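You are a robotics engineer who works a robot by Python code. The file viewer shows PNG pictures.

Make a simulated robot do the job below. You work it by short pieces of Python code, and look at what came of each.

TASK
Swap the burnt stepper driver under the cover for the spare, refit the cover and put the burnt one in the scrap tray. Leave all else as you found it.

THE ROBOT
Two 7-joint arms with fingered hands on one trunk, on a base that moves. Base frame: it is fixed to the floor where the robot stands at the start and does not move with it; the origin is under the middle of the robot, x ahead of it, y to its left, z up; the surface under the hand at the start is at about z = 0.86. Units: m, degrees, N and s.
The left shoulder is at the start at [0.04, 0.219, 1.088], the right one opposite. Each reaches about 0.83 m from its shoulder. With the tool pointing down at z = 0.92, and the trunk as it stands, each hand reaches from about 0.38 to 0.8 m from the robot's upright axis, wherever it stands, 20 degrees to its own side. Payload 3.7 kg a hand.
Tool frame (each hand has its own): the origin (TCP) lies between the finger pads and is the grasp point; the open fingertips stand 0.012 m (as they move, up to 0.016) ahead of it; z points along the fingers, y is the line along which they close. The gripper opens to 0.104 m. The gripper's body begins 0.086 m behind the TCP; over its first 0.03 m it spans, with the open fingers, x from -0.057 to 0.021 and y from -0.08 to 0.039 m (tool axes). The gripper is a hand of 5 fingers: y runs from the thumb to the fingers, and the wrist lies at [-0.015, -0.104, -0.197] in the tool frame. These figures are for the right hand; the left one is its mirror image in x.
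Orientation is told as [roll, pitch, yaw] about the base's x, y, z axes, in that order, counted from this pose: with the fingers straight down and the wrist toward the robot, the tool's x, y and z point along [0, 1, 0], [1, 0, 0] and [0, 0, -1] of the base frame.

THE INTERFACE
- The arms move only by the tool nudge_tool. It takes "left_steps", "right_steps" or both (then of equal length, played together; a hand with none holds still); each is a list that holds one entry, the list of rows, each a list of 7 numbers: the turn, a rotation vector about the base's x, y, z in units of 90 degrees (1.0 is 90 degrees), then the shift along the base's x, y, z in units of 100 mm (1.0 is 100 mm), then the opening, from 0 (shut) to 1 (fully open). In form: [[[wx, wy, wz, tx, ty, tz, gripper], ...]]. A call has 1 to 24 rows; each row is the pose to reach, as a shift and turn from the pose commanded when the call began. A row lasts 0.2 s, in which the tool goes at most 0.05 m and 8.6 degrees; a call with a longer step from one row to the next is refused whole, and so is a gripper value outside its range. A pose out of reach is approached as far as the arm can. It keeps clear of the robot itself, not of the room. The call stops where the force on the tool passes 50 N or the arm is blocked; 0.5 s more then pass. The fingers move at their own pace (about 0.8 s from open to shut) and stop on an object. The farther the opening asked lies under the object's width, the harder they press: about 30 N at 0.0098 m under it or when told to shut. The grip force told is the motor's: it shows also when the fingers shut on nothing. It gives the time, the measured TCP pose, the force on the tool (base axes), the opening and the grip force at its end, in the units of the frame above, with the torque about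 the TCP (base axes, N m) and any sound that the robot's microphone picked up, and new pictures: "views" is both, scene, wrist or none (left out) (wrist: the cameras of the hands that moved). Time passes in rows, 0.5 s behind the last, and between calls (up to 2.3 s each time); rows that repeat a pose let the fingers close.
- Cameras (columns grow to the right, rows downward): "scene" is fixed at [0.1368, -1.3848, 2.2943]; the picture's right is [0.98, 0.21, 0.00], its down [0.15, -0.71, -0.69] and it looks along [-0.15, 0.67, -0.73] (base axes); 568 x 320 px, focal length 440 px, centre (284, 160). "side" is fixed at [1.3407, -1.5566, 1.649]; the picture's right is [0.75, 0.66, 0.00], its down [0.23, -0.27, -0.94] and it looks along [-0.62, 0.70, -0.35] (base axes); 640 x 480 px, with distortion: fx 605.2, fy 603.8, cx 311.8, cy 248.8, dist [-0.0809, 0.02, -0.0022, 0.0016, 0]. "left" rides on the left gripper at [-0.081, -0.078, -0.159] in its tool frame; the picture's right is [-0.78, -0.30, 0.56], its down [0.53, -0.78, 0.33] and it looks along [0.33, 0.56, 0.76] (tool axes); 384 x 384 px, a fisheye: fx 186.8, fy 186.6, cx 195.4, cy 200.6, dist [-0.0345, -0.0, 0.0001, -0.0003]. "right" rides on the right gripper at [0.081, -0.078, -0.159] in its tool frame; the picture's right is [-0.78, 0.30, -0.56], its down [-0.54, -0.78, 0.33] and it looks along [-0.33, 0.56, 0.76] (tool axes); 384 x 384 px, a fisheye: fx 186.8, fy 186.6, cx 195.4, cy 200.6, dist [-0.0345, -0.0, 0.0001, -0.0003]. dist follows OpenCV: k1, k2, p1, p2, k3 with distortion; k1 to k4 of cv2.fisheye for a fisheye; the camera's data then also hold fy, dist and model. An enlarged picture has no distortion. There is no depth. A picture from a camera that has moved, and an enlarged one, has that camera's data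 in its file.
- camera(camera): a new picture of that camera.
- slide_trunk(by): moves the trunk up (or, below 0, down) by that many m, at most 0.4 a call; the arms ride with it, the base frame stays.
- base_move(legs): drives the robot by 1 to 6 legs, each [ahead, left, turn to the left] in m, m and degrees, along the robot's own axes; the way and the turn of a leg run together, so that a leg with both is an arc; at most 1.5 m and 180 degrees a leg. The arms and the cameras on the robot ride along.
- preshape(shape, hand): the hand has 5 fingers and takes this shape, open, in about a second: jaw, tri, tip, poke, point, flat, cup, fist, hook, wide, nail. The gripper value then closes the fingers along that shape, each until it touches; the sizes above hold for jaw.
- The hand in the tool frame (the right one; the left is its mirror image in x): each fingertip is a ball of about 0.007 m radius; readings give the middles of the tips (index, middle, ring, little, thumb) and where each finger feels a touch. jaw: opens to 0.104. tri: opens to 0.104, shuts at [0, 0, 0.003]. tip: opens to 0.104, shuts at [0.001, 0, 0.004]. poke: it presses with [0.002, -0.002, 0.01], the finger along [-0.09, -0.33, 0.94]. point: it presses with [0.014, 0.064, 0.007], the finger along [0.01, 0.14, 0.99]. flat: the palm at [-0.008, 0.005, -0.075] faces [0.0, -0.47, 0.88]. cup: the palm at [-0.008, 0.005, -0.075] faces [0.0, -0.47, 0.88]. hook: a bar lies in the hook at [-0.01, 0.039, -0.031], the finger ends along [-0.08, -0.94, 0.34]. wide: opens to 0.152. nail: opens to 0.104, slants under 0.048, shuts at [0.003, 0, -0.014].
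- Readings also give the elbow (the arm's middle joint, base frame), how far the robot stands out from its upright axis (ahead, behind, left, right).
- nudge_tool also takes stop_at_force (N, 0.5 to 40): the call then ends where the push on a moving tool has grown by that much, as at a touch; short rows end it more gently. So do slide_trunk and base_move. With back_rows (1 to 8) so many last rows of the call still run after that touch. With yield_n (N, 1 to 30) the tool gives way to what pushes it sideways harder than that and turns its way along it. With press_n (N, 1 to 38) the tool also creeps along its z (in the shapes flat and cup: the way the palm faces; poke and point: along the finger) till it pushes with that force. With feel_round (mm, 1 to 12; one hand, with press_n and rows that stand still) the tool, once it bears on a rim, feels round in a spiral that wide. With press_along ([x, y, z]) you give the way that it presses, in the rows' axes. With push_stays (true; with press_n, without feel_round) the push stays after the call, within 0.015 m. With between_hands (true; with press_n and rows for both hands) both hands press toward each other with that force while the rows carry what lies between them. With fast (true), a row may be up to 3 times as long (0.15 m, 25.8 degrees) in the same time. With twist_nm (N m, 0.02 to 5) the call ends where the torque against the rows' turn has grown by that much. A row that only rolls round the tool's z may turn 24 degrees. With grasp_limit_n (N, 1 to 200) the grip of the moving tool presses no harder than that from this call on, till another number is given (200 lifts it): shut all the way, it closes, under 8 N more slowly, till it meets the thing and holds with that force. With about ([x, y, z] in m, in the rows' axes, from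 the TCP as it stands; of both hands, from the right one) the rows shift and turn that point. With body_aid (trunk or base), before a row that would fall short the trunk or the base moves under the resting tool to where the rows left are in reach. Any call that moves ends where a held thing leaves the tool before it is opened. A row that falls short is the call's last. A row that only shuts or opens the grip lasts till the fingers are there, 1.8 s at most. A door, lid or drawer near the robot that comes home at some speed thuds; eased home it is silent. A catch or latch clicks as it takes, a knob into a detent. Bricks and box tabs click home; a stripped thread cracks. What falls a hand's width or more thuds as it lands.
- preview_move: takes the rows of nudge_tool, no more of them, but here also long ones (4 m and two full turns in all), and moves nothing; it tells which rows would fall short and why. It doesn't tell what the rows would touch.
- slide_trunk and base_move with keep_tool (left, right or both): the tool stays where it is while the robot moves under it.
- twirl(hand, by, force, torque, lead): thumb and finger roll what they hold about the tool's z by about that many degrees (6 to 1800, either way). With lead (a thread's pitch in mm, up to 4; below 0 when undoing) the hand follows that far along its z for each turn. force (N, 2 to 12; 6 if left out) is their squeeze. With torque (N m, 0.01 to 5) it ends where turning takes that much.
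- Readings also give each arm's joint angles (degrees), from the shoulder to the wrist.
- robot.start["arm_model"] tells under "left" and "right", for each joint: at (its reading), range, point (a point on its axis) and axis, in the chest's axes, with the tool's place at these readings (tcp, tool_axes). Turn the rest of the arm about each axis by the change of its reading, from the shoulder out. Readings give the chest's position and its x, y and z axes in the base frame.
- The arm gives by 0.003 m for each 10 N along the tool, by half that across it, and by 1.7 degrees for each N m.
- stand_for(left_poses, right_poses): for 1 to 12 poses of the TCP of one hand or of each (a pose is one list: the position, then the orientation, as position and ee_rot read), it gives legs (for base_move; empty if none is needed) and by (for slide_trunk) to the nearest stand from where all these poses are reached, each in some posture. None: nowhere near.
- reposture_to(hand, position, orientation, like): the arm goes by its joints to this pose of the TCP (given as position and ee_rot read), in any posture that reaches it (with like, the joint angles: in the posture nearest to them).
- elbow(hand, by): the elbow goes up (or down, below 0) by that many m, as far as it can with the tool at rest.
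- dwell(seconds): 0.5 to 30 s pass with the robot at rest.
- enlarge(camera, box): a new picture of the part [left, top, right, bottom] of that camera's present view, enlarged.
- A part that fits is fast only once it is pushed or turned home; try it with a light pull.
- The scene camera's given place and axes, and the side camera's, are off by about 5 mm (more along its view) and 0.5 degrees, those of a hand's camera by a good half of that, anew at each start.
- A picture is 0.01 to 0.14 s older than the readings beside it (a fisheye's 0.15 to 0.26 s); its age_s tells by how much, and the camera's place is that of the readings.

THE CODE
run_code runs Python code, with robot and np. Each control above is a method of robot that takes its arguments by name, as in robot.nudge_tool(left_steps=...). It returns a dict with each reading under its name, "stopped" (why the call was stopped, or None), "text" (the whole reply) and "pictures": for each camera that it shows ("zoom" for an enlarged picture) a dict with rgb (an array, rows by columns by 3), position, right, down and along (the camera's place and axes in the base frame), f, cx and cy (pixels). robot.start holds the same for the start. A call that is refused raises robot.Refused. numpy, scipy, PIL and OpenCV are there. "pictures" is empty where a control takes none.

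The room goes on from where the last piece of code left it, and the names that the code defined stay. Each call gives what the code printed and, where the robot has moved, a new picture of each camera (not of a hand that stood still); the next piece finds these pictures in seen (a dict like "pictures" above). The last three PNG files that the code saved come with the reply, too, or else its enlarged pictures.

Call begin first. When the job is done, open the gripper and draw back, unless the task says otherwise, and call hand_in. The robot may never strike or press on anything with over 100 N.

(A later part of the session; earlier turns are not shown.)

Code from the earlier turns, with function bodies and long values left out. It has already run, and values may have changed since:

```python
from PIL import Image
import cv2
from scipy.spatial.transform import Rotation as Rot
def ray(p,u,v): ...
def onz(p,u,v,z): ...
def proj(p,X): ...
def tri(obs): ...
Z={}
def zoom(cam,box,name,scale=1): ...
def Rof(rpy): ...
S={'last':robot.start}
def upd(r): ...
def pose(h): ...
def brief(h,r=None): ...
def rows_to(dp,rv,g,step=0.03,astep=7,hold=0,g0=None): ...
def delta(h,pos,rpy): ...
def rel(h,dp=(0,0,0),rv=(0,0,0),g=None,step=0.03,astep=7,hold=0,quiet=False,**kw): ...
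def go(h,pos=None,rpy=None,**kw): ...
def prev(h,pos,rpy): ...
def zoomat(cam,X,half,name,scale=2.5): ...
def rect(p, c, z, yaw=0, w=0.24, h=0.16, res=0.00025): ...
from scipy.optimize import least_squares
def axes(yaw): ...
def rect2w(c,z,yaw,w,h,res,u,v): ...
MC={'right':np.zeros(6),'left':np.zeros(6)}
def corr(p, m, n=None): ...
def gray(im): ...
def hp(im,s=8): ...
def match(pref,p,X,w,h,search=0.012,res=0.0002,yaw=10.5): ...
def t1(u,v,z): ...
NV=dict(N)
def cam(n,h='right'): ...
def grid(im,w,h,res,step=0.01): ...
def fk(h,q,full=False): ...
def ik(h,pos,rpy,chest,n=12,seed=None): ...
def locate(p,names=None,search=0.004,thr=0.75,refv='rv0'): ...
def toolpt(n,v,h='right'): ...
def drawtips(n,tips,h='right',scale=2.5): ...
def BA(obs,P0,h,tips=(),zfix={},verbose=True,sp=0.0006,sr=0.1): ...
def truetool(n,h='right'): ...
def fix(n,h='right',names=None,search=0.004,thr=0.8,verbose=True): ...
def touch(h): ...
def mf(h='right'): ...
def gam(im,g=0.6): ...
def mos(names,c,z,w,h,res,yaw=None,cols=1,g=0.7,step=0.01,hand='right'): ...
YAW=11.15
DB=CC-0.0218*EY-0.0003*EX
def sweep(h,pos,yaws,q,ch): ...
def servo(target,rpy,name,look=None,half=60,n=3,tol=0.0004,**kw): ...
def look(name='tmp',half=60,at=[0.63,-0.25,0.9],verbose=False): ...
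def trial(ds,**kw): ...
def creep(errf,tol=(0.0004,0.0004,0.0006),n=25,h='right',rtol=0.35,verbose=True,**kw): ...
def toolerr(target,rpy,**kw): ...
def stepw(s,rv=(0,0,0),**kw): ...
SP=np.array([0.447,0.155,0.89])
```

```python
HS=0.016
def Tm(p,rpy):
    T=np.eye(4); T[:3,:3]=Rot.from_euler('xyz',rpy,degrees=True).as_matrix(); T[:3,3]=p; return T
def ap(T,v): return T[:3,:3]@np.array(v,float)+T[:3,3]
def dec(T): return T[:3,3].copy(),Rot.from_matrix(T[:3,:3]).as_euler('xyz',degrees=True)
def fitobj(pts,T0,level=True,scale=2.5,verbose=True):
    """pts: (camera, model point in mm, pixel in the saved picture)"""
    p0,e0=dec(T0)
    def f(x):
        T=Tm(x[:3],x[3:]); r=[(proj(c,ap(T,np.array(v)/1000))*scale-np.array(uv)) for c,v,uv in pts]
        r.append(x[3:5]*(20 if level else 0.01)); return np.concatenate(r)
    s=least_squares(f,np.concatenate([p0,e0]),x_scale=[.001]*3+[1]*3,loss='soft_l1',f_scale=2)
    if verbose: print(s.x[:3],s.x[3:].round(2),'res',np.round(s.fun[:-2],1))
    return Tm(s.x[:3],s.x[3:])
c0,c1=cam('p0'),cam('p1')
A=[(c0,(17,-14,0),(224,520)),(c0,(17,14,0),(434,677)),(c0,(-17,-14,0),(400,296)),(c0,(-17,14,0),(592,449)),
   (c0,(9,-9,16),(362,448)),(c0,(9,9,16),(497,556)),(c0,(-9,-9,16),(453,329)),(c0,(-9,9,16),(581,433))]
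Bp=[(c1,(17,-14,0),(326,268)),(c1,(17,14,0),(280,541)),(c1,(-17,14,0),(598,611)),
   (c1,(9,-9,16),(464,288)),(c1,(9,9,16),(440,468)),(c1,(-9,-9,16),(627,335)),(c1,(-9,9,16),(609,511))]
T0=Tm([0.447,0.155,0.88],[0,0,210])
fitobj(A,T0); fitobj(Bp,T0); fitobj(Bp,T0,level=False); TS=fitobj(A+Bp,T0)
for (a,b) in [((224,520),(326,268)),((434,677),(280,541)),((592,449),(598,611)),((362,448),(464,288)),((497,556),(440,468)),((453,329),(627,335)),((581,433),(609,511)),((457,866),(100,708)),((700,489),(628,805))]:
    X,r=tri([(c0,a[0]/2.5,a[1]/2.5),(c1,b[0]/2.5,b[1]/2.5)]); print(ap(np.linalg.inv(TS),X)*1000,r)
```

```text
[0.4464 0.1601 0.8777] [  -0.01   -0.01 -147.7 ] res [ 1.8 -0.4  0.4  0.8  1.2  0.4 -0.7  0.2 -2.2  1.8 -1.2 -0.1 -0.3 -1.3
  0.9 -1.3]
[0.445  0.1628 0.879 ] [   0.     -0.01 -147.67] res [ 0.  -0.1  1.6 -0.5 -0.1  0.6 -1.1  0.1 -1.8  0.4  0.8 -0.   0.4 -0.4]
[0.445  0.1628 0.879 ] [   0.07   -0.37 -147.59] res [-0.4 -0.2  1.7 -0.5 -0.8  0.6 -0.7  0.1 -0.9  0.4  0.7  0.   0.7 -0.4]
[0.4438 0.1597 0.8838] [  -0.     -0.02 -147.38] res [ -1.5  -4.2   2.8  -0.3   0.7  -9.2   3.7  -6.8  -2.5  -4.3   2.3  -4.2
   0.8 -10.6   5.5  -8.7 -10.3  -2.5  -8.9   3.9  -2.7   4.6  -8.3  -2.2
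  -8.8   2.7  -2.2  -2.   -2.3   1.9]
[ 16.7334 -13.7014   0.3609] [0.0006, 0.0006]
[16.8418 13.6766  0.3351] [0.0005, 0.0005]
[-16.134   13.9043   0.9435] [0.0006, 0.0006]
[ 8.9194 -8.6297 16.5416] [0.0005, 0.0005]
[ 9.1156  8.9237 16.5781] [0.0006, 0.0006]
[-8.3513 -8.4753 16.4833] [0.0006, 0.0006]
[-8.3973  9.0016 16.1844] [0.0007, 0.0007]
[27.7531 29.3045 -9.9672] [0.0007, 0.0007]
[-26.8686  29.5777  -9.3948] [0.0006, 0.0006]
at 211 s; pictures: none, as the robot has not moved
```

```python
def rectg(p,T,c,w,h,res):
    W,H=int(round(w/res)),int(round(h/res))
    uu,vv=np.meshgrid((np.arange(W)+.5-W/2)*res,(np.arange(H)+.5-H/2)*res)
    X=ap(T,c)+uu[...,None]*T[:3,0]-vv[...,None]*T[:3,1]-p['position']
    x,y,d=X@p['right'],X@p['down'],X@p['along']
    return cv2.remap(p['rgb'],(p['cx']+p['f']*x/d-.5).astype('f4'),(p['cy']+p['f']*y/d-.5).astype('f4'),cv2.INTER_CUBIC)
def prep(im):
    a=np.sqrt(im.astype('f4')+2); return cv2.GaussianBlur(a,(0,0),0.8)
def matchg(pr,Tr,p,T,c,w,h,search,res=0.00012):
    A_=prep(rectg(pr,Tr,c,w,h,res)); I=prep(rectg(p,T,c,w+2*search,h+2*search,res))
    M=cv2.matchTemplate(I,A_,cv2.TM_CCOEFF_NORMED); _,mx,_,(u,v)=cv2.minMaxLoc(M)
    if not(0<u<M.shape[1]-1 and 0<v<M.shape[0]-1): return None,0
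    du=0.5*(M[v,u-1]-M[v,u+1])/(M[v,u-1]-2*M[v,u]+M[v,u+1]); dv=0.5*(M[v-1,u]-M[v+1,u])/(M[v-1,u]-2*M[v,u]+M[v+1,u])
    off=np.array([(u+du+A_.shape[1]/2-I.shape[1]/2)*res,-(v+dv+A_.shape[0]/2-I.shape[0]/2)*res,0])
    return proj(p,ap(T,np.array(c)+off)),mx
def track(pr,Tr,p,T,feats,search=0.004,thr=0.75,tilt=20,verbose=False):
    for it,sr in enumerate((search,0.001)):
        O=[]
        for c,w,h in feats:
            uv,sc=matchg(pr,Tr,p,T,c,w,h,sr)
            if sc>thr: O.append((c,uv,sc))
        p0,e0=dec(T); er=dec(Tr)[1]
        def f(x):
            T_=Tm(x[:3],x[3:]); return np.concatenate([(proj(p,ap(T_,c))-uv)/0.3 for c,uv,_ in O]+[(x[3:5]-er[:2])*tilt,(x[:3]-p0)/0.003,[(x[5]-e0[2])/5]])
        s=least_squares(f,np.concatenate([p0,e0]),x_scale=[.001]*3+[1]*3,loss='soft_l1'); T=Tm(s.x[:3],s.x[3:])
    if verbose: print('track',len(O),np.round([o[2] for o in O],2),'res',np.round(np.abs(s.fun[:2*len(O)]).max()*0.3,2),s.x[:3],s.x[3:].round(2))
    return T,len(O)
DF=[((x*0.0155,y*0.013,0),0.010,0.007) for x in (1,-1) for y in (1,-1)]+[((0,0,HS),0.02,0.02),((0.006,0,HS),0.008,0.02),((-0.006,0,HS),0.008,0.02)]
def wire(p,T,scale=2.5,g=0.7):
    im=gam(cv2.resize(p['rgb'],None,fx=scale,fy=scale,interpolation=cv2.INTER_CUBIC),g)
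    def L(a,b):
        a=proj(p,ap(T,np.array(a)/1000))*scale-.5; b=proj(p,ap(T,np.array(b)/1000))*scale-.5
        cv2.line(im,tuple((a*16).astype(int)),tuple((b*16).astype(int)),(0,255,0),1,cv2.LINE_AA,4)
    for x in (-17,-12,12,17): L((x,-14,0),(x,14,0))
    for y in (-14,14): L((-17,y,0),(17,y,0))
    for z in (16,):
        for s in (-9,9): L((s,-9,z),(s,9,z)); L((-9,s,z),(9,s,z))
    for a in (-9,9):
        for b in (-9,9): L((a,b,0),(a,b,16))
    return im
def snap(name,at,half=32):
    p=robot.camera(camera='right')['pictures']['right']; u,v=proj(corr(p,MC['right']),at)
    z=robot.enlarge(camera='right',box=[int(max(0,u-half)),int(max(0,v-half)),int(min(384,u+half)),int(min(384,v+half))])['pictures']['zoom']
    z['tool']={h:pose(h) for h in ('left','right')}; Z[name]=z; NV.pop(name,None); return cam(name)
TS1=fitobj(Bp,T0)
prev('right',[0.4455,0.161,0.8935],[0,0,122.4])
go('right',[0.4455,0.161,0.925],[0,0,122.4],hold=2,step=0.01); upd(robot.dwell(seconds=0.6)); print(S['last']['right_joint angles'])
c=snap('p2',TS1[:3,3]); T2,n=track(c1,TS1,c,TS1,DF,verbose=True)
Image.fromarray(wire(c,T2)).save('a.png')
```

```text
[0.445  0.1628 0.879 ] [   0.     -0.01 -147.67] res [ 0.  -0.1  1.6 -0.5 -0.1  0.6 -1.1  0.1 -1.8  0.4  0.8 -0.   0.4 -0.4]
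every row is in reach
right fingertips at the last pose, as now bent (base frame): [[0.424, 0.175, 0.89], [0.439, 0.184, 0.89], [0.47, 0.167, 0.949], [0.479, 0.172, 0.956], [0.458, 0.139, 0.891]]
right t 212.0 pos [0.4468, 0.1619, 0.9244] rot [-0.1, -0.2, 122.5] F [-0.9, 0.1, -0.1] T [0.02, 0.0, 0.05] op 0.0352 gf 0.1 stop None
[74.8, -6.9, -78.0, 53.4, 103.7, -75.9, -68.0]
track 5 [0.92 0.89 0.9  0.91 0.9 ] res 1.67 [0.4453 0.1626 0.8781] [  -0.02   -0.03 -147.03]
at 213 s; pictures: scene, right, side, a.png
```

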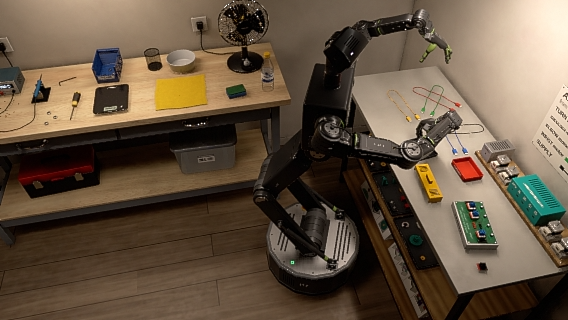

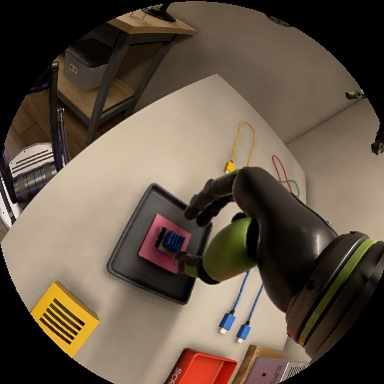

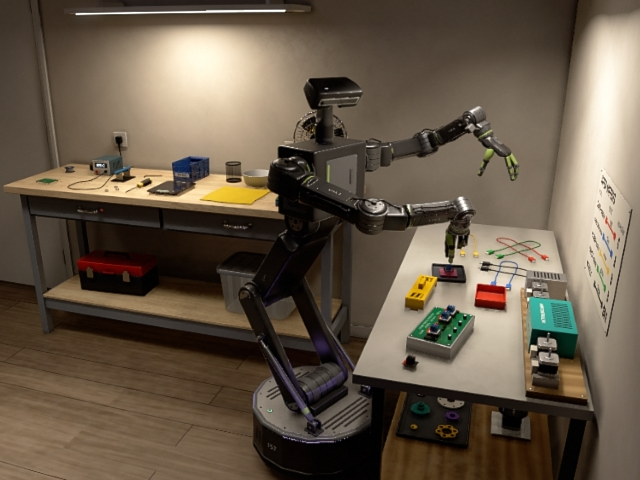

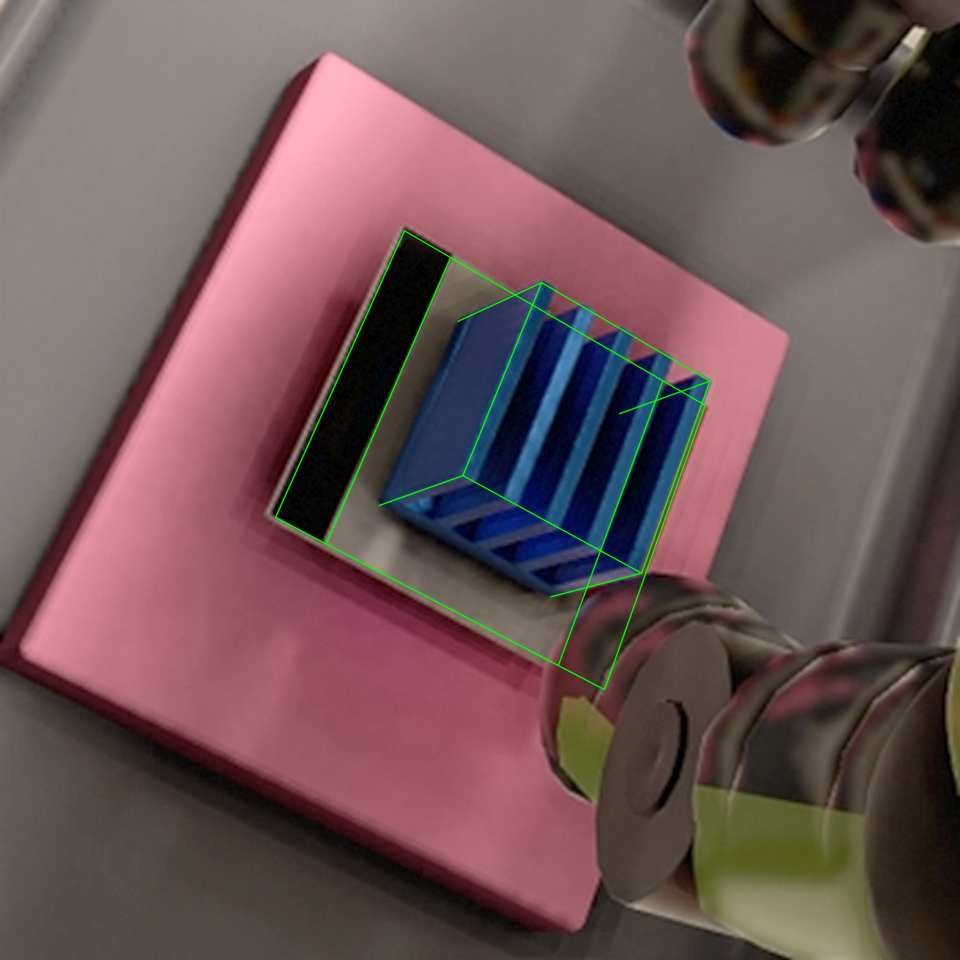

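```python
def settle(errf,tol=(0.0006,0.0006,0.0008),n=14,gain=0.5,rtol=0.5,frame=None,verbose=True):
    for i in range(n+1):
        dp,rv=errf(); d=dp if frame is None else frame.T@dp
        if verbose: print('  err',np.round(d*1000,2),np.round(rv,2))
        if (np.all(np.abs(d)<tol) and np.linalg.norm(rv)<rtol) or i==n: break
        L=np.linalg.norm(dp); s=dp*(1-0.0012/L) if L>0.003 else dp*gain
        r=rel('right',s,rv if np.linalg.norm(rv)>=rtol else (0,0,0),hold=3,step=0.004,quiet=True); upd(robot.dwell(seconds=0.5))
        if r['stopped']: print(r['stopped']); break
        if np.linalg.norm(mf())>3: print('contact',mf()); break
    return dp,rv
ST={'T':T2,'ref':c,'Tref':T2}
def graberr(dyaw,height,feats=DF,off=0.0003):
    def f():
        c=snap('cur',ST['T'][:3,3]+[0,0,0.005]); T,n=track(ST['ref'],ST['Tref'],c,ST['T'],feats); assert n>=3,n
        ST['T']=T; p,e=pose('right'); yaw=dec(T)[1][2]+dyaw; ex,ey=axes(yaw)
        return T[:3,3]+[0,0,height]-off*ey-p,Rot.from_matrix(Rof([0,0,yaw])@Rof(e).T).as_rotvec(degrees=True)
    return f
settle(graberr(-90,0.034),tol=(0.0012,0.0012,0.003))
rel('right',[0,0,-0.017],step=0.003,hold=2,stop_at_force=3); upd(robot.dwell(seconds=0.5))
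settle(graberr(-90,0.0152))
Image.fromarray(wire(cam('cur'),ST['T'])).save('a.png')
zoomat('side',[0.445,0.162,0.88],22,'s6',1.5)
```

```text
err [ -1.56   0.97 -12.99] [-0.19  0.11  0.56]
  err [ 2.55  3.34 -0.05] [-0.14  0.03  0.06]
  err [ 1.7  -0.89 -0.81] [-0.14  0.03  0.08]
  err [ 0.64 -0.8  -0.12] [-0.14  0.03  0.14]
right t 219.0 pos [0.4467, 0.1635, 0.8972] rot [0.0, -0.1, 123.0] F [0.0, 0.2, -0.4] T [-0.04, -0.01, 0.0] op 0.0352 gf 0.1 stop None
  err [-0.73 -0.81 -3.92] [-0.14  0.03  0.15]
  err [-0.94 -0.09  2.35] [-0.14  0.03  0.16]
  err [0.22 0.89 1.91] [-0.14  0.03  0.13]
  err [-0.55  0.69 -0.06] [-0.14  0.03  0.07]
  err [ 0.73  0.21 -1.84] [-0.14  0.03  0.16]
  err [-1.04 -0.34  0.48] [-0.14  0.03  0.1 ]
  err [-1.16 -0.29  0.46] [-0.14  0.03  0.1 ]
  err [ 0.24 -0.43 -0.33] [-0.08 -0.05  0.28]
s6 10.72 times; it has an f, cx and cy of its own (480, 640, 3)
at 229 s; pictures: scene, right, side, a.png, s6.png
```

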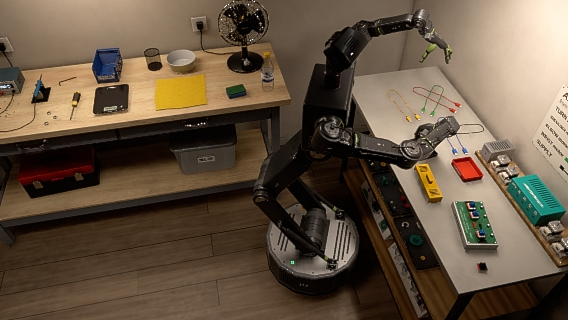

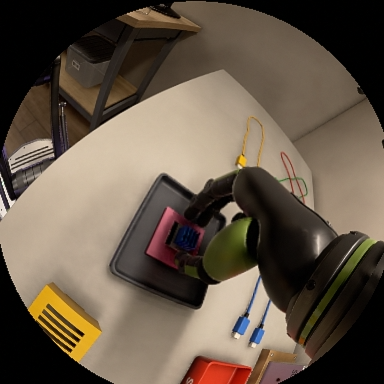

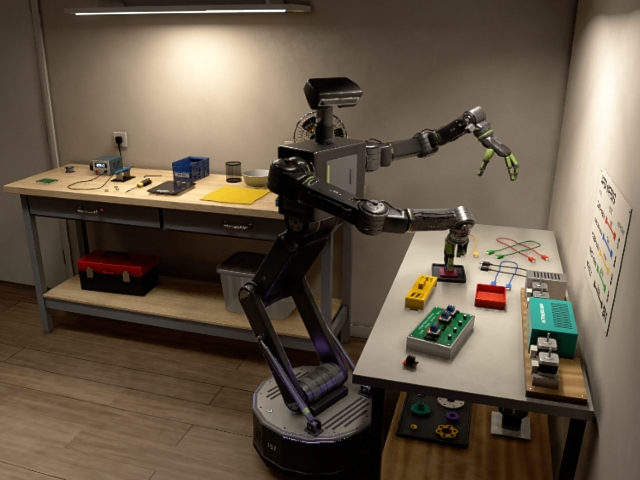

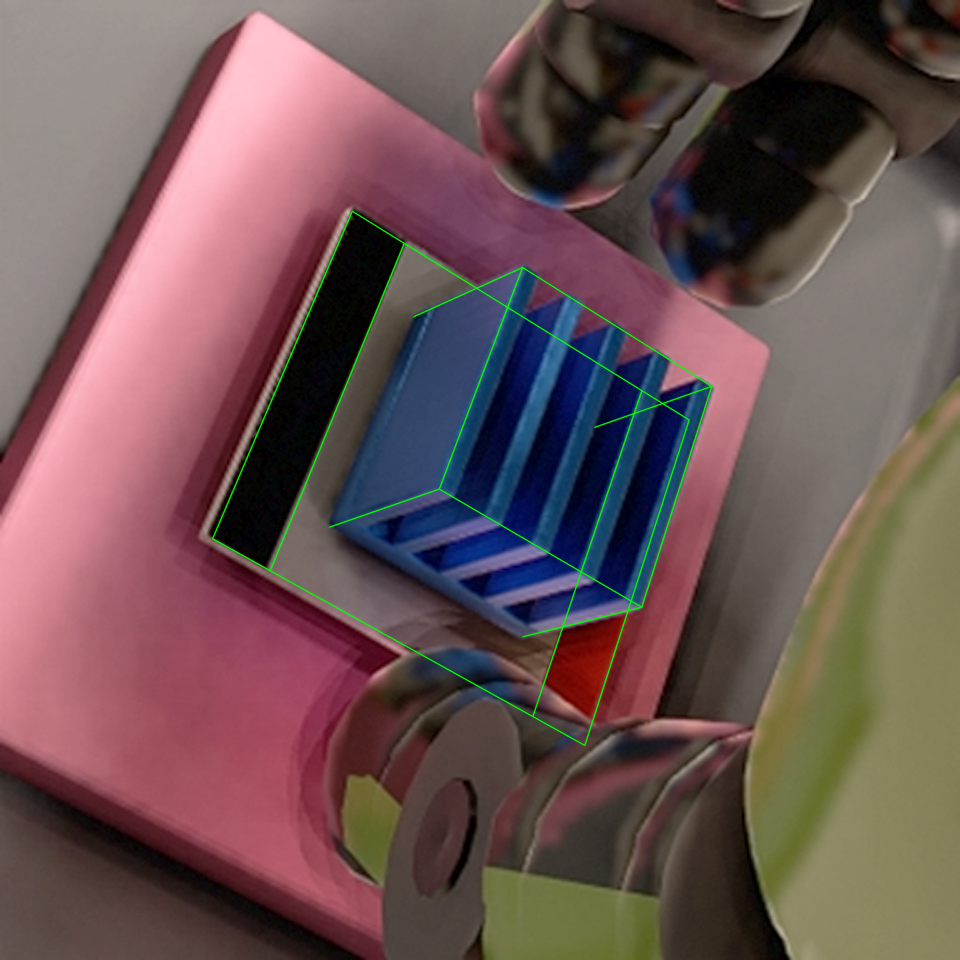

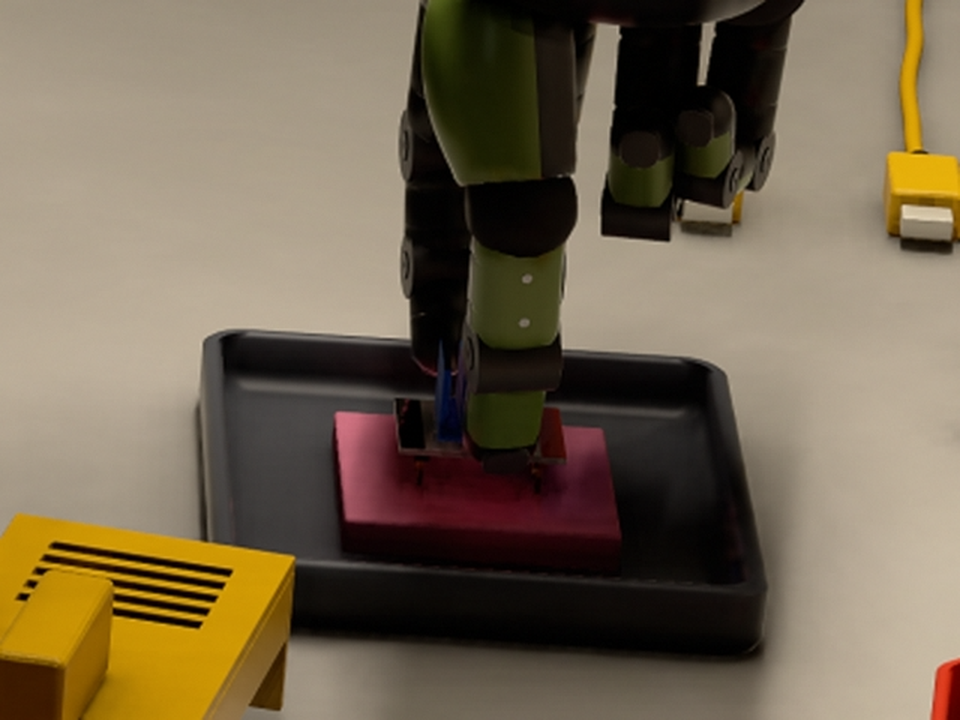

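```python
rel('right',g=0.24,hold=3)
rel('right',g=0.0,hold=8,grasp_limit_n=7); touch('right')
P_GRIP1=pose('right')
zoomat('right',ST['T'][:3,3],32,'q0')
rel('right',[0,0,0.015],step=0.003,hold=2); touch('right')
zoomat('right',ST['T'][:3,3]+[0,0,0.015],32,'q1')
zoomat('side',[0.445,0.162,0.88],22,'s6',1.5)
```

```text
right t 230.7 pos [0.4447, 0.1631, 0.8954] rot [0.0, -0.1, 123.0] F [-0.8, -1.0, -0.1] T [0.0, 0.01, 0.0] op 0.0233 gf 0.1 stop None
right t 232.9 pos [0.4447, 0.1631, 0.8953] rot [0.0, -0.1, 123.0] F [0.3, 0.7, 0.8] T [-0.01, 0.0, 0.0] op 0.0139 gf 5.1 stop None
    right_touch [[0.0092, 0.0068, 0.0035], [-0.0057, 0.0089, 0.004], None, None, [0.0009, -0.0101, 0.0033]]
   left_mean force: [-0.07, 0.03, -0.07]
   right_mean force: [-0.11, 0.11, -0.24]
   right_fingertips: [[0.0086, 0.0133, 0.0039], [-0.0093, 0.0132, 0.0046], [-0.0255, -0.006, -0.0633], [-0.0356, -0.0056, -0.0694], [-0.0002, -0.0163, 0.003]]
   right_touch: [[0.0092, 0.0068, 0.0035], [-0.0057, 0.0089, 0.004], -, -, [0.0009, -0.0101, 0.0033]]
   right joints allow a turn about the tool's z of: [160.0, -20.0]
q0 5.54 times; it has an f, cx and cy of its own (384, 384, 3)
right t 234.4 pos [0.4449, 0.163, 0.9096] rot [-0.1, -0.1, 122.9] F [-0.3, 0.6, -0.3] T [-0.03, -0.03, 0.01] op 0.0139 gf 4.6 stop None
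    right_touch [[0.0094, 0.0067, 0.0044], [-0.0064, 0.0094, 0.0037], None, None, [0.0011, -0.0102, 0.0032]]
   left_mean force: [-0.04, -0.02, 0.12]
   right_mean force: [0.11, -0.27, 0.03]
   right_fingertips: [[0.0086, 0.0133, 0.0039], [-0.0093, 0.0132, 0.0046], [-0.0254, -0.0066, -0.064], [-0.0356, -0.0056, -0.0694], [-0.0002, -0.0163, 0.003]]
   right_touch: [[0.0094, 0.0067, 0.0044], [-0.0064, 0.0094, 0.0037], -, -, [0.0011, -0.0102, 0.0032]]
   right joints allow a turn about the tool's z of: [160.0, -20.0]
q1 5.54 times; it has an f, cx and cy of its own (384, 384, 3)
s6 10.72 times; it has an f, cx and cy of its own (480, 640, 3)
at 234 s; pictures: scene, right, side, q0.png, q1.png, s6.png
```

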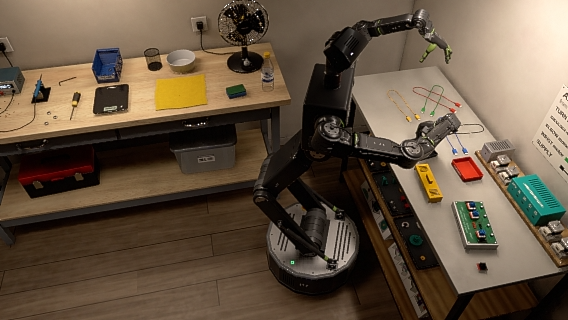

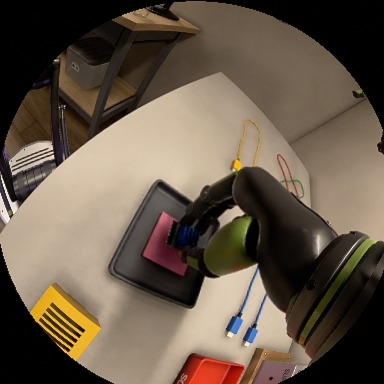

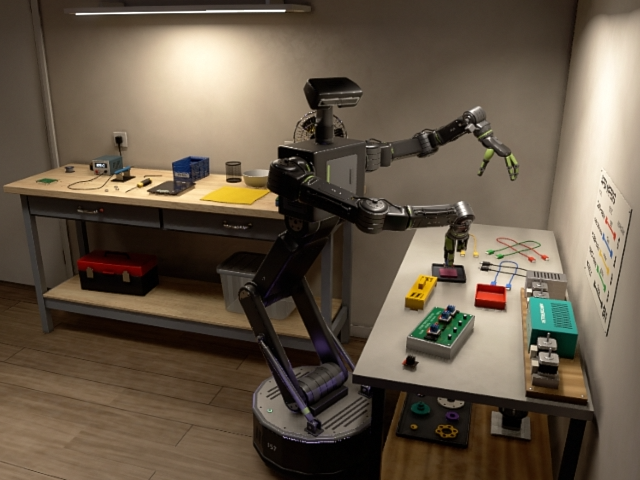

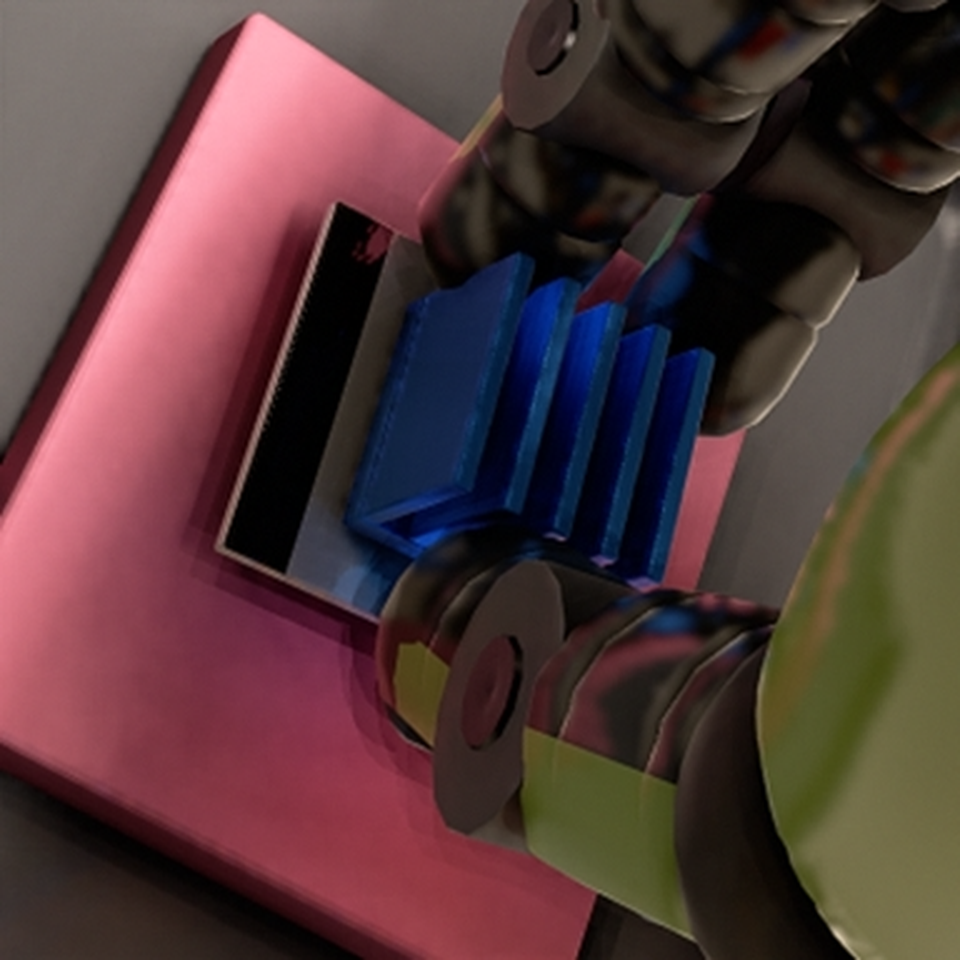

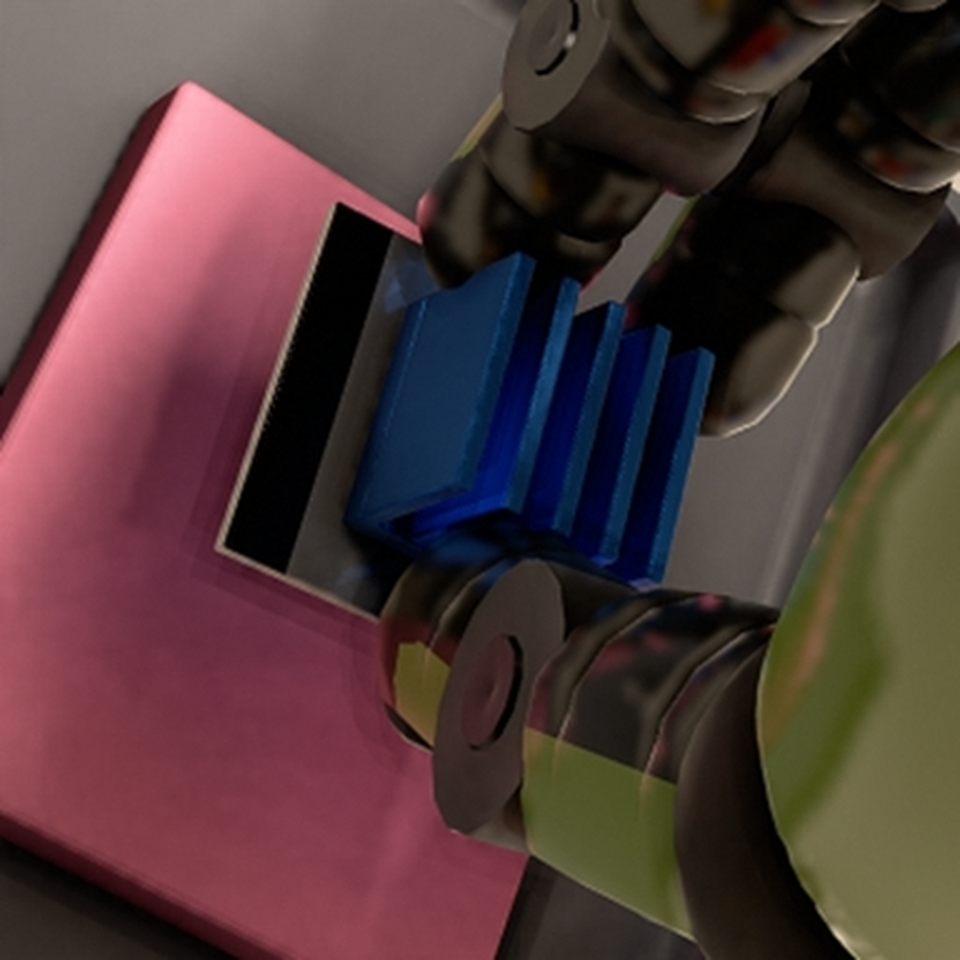

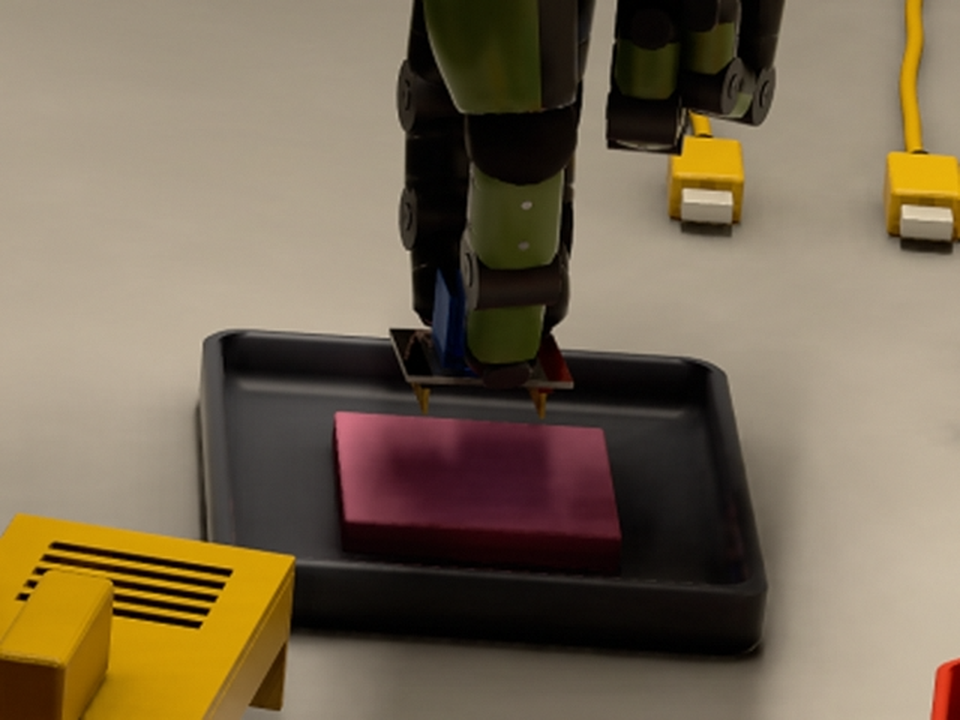

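```python
rel('right',[0,0,0.015],step=0.005)
prev('right',[0.445,0.162,0.895],[0,0,10])
go('right',[0.445,0.162,0.925],[0,0,65],astep=5); print(S['last']['right_joint angles'])
go('right',[0.445,0.162,0.925],[0,0,10],astep=5,hold=2); print(S['last']['right_joint angles'])
go('right',[0.445,0.162,0.906],[0,0,10],step=0.004,hold=2)
zoomat('right',[0.445,0.162,0.885],32,'q1')
zoomat('side',[0.445,0.162,0.88],22,'s6',1.5)
```

```text
right t 235.4 pos [0.4447, 0.1615, 0.9237] rot [-0.1, -0.1, 123.0] F [0.3, -0.7, -0.3] T [0.03, 0.01, 0.01] op 0.0139 gf 4.5 stop None
    right_touch [[0.0093, 0.0069, 0.0044], [-0.0066, 0.009, 0.0044], None, None, [0.0014, -0.0096, 0.0023]]
every row is in reach
right fingertips at the last pose, as now bent (base frame): [[0.456, 0.174, 0.892], [0.459, 0.157, 0.892], [0.443, 0.137, 0.96], [0.445, 0.127, 0.965], [0.429, 0.16, 0.893]]
right t 238.3 pos [0.4453, 0.164, 0.9254] rot [0.4, 0.0, 64.8] F [0.0, -0.7, 0.3] T [0.0, 0.02, 0.01] op 0.0138 gf 4.7 stop None
    right_touch [[0.0096, 0.0074, 0.0041], [-0.0066, 0.009, 0.0041], None, None, [0.0008, -0.0101, 0.0026]]
[83.7, 4.7, -96.1, 86.6, 70.0, -48.1, 24.2]
right t 241.1 pos [0.4439, 0.1617, 0.9261] rot [-0.7, 0.0, 10.0] F [0.1, 0.4, -0.8] T [0.01, -0.02, -0.01] op 0.0129 gf 5.2 stop None
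    right_touch [[0.0081, 0.0083, 0.0038], [-0.0062, 0.0093, 0.0041], None, None, [0.0001, -0.0098, 0.0027]]
[77.8, -6.1, -91.0, 88.5, 40.9, -87.2, 85.5]
right t 242.7 pos [0.4475, 0.1614, 0.9045] rot [0.3, 0.3, 10.1] F [-0.5, -0.8, -0.3] T [-0.01, 0.02, -0.01] op 0.0129 gf 4.7 stop None
    right_touch [[0.008, 0.0071, 0.005], [-0.0061, 0.0089, 0.0036], None, None, [-0.0005, -0.0102, 0.0023]]
q1 5.48 times; it has an f, cx and cy of its own (384, 384, 3)
s6 10.72 times; it has an f, cx and cy of its own (480, 640, 3)
at 243 s; pictures: scene, right, side, q1.png, s6.png
```

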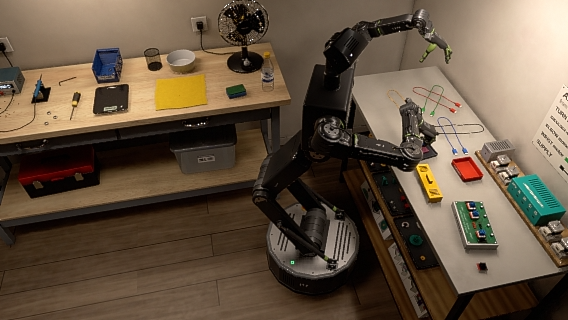

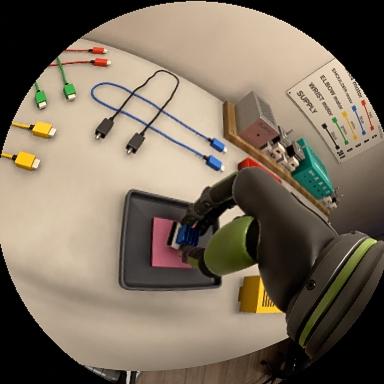

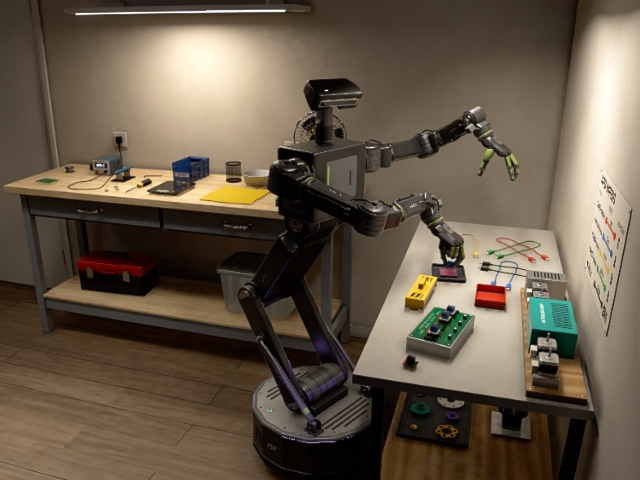

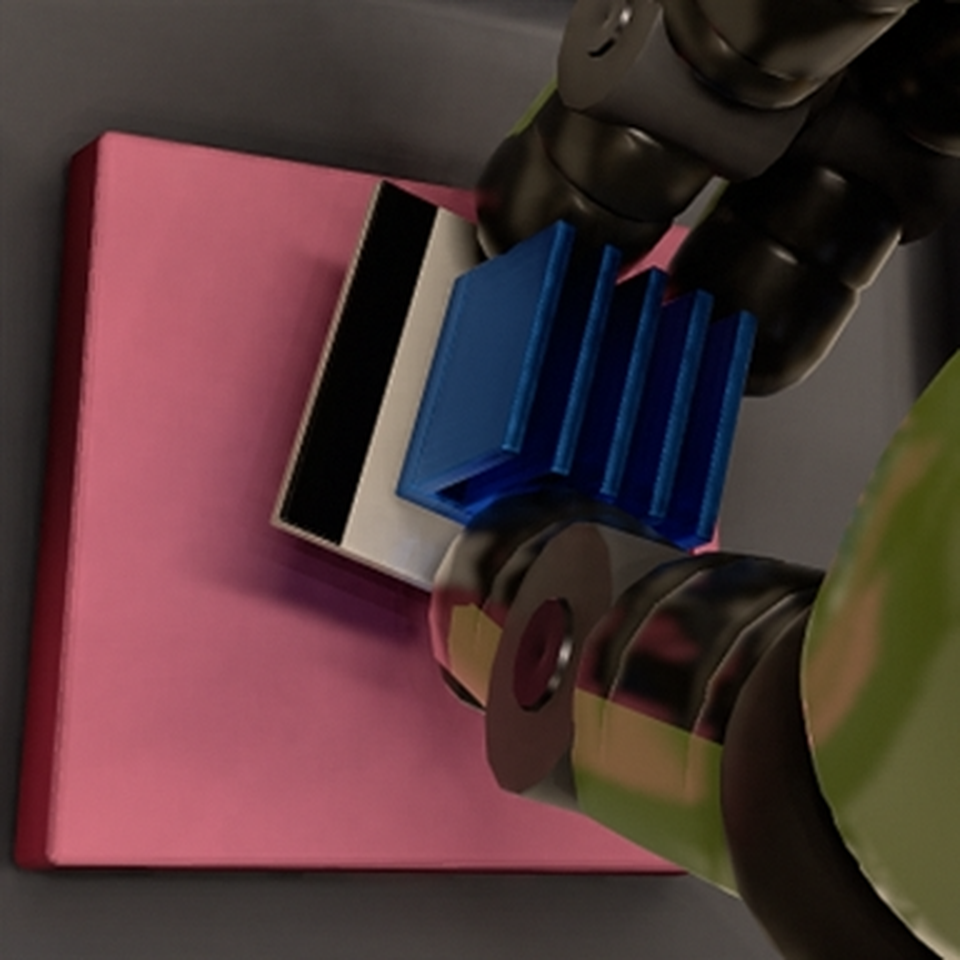

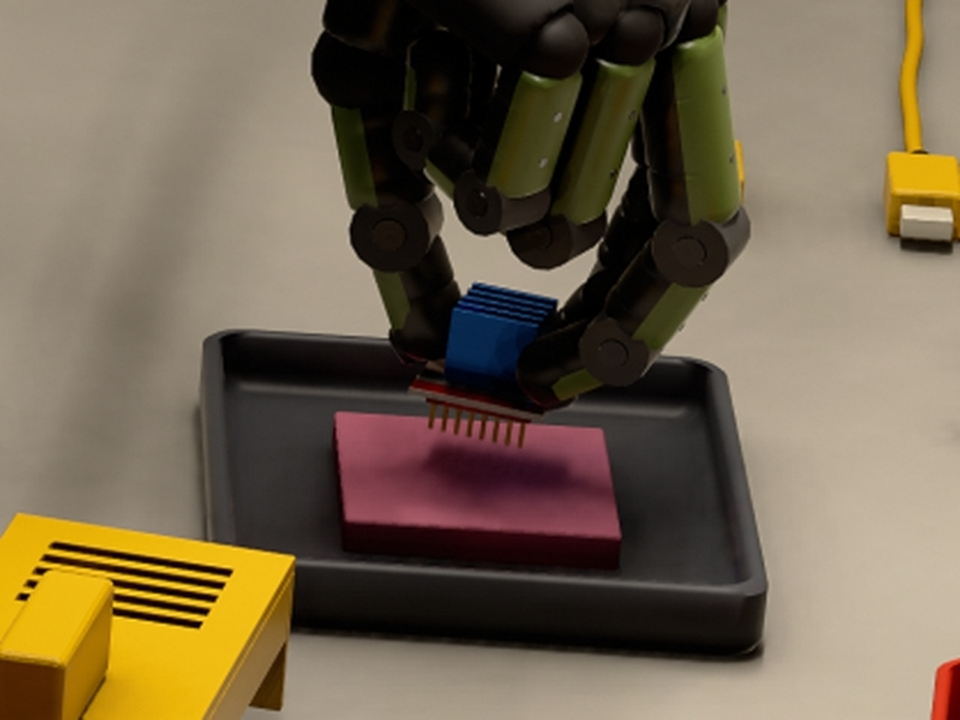

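```python
r=rel('right',[0,0,-0.014],step=0.0007,stop_at_force=2)
rel('right',hold=3); print(mf())
zoomat('side',[0.445,0.162,0.88],22,'s6',1.5)
rel('right',g=0.2,hold=3,grasp_limit_n=20)
rel('right',g=0.33,hold=3)
rel('right',[0,0,0.035],step=0.007)
zoomat('side',[0.445,0.162,0.88],22,'s7',1.5)
go('right',[0.445,0.162,0.93],[0,0,60],astep=6)
go('right',[0.445,0.162,0.925],[0,0,106],astep=6,hold=2); upd(robot.dwell(seconds=0.6))
zoomat('right',[0.445,0.162,0.885],32,'p3')
```

```text
right t 247.1 pos [0.4458, 0.1607, 0.8945] rot [0.3, 0.3, 10.1] F [-0.4, -0.2, 0.6] T [0.0, 0.03, 0.0] op 0.0132 gf 5.5 stop stopped in row 19 (right hand): the force on the tool changed by as much as was asked; the commanded pose now lies on the row's line, as far along as the tool got
    right_touch [[0.0083, 0.0065, 0.0036], [-0.0071, 0.0089, 0.0036], None, None, [0.0003, -0.0098, 0.0032]]
right t 248.3 pos [0.4457, 0.1621, 0.8935] rot [0.3, 0.3, 10.1] F [0.3, -0.6, 2.1] T [-0.01, -0.02, -0.02] op 0.0131 gf 4.7 stop None
    right_touch [[0.0091, 0.0071, 0.0037], [-0.0064, 0.0094, 0.0071], None, None, [0.0013, -0.0106, 0.003]]
[-0.27 -0.44  1.09]
s6 10.72 times; it has an f, cx and cy of its own (480, 640, 3)
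right t 250.2 pos [0.4455, 0.1614, 0.8943] rot [0.3, 0.3, 10.1] F [-0.7, -0.4, 0.1] T [-0.02, -0.03, 0.03] op 0.0201 gf 0.1 stop None
right t 251.7 pos [0.4455, 0.1614, 0.8943] rot [0.3, 0.3, 10.1] F [0.3, 0.0, 0.1] T [-0.02, 0.0, 0.04] op 0.033 gf 0.0 stop None
right t 253.1 pos [0.4435, 0.1625, 0.9301] rot [0.3, 0.3, 10.1] F [-0.2, 0.3, -0.7] T [-0.01, -0.01, 0.02] op 0.033 gf 0.0 stop None
s7 10.72 times; it has an f, cx and cy of its own (480, 640, 3)
right t 255.2 pos [0.4465, 0.1608, 0.9294] rot [0.1, -0.4, 59.9] F [0.4, 0.4, -0.7] T [0.0, 0.02, 0.03] op 0.033 gf 0.1 stop None
right t 257.3 pos [0.4445, 0.1624, 0.9255] rot [0.0, 0.0, 106.0] F [0.3, -1.1, 0.8] T [0.03, 0.0, 0.02] op 0.033 gf 0.0 stop None
p3 5.40 times; it has an f, cx and cy of its own (384, 384, 3)
at 258 s; pictures: scene, right, side, s6.png, s7.png, p3.png
```

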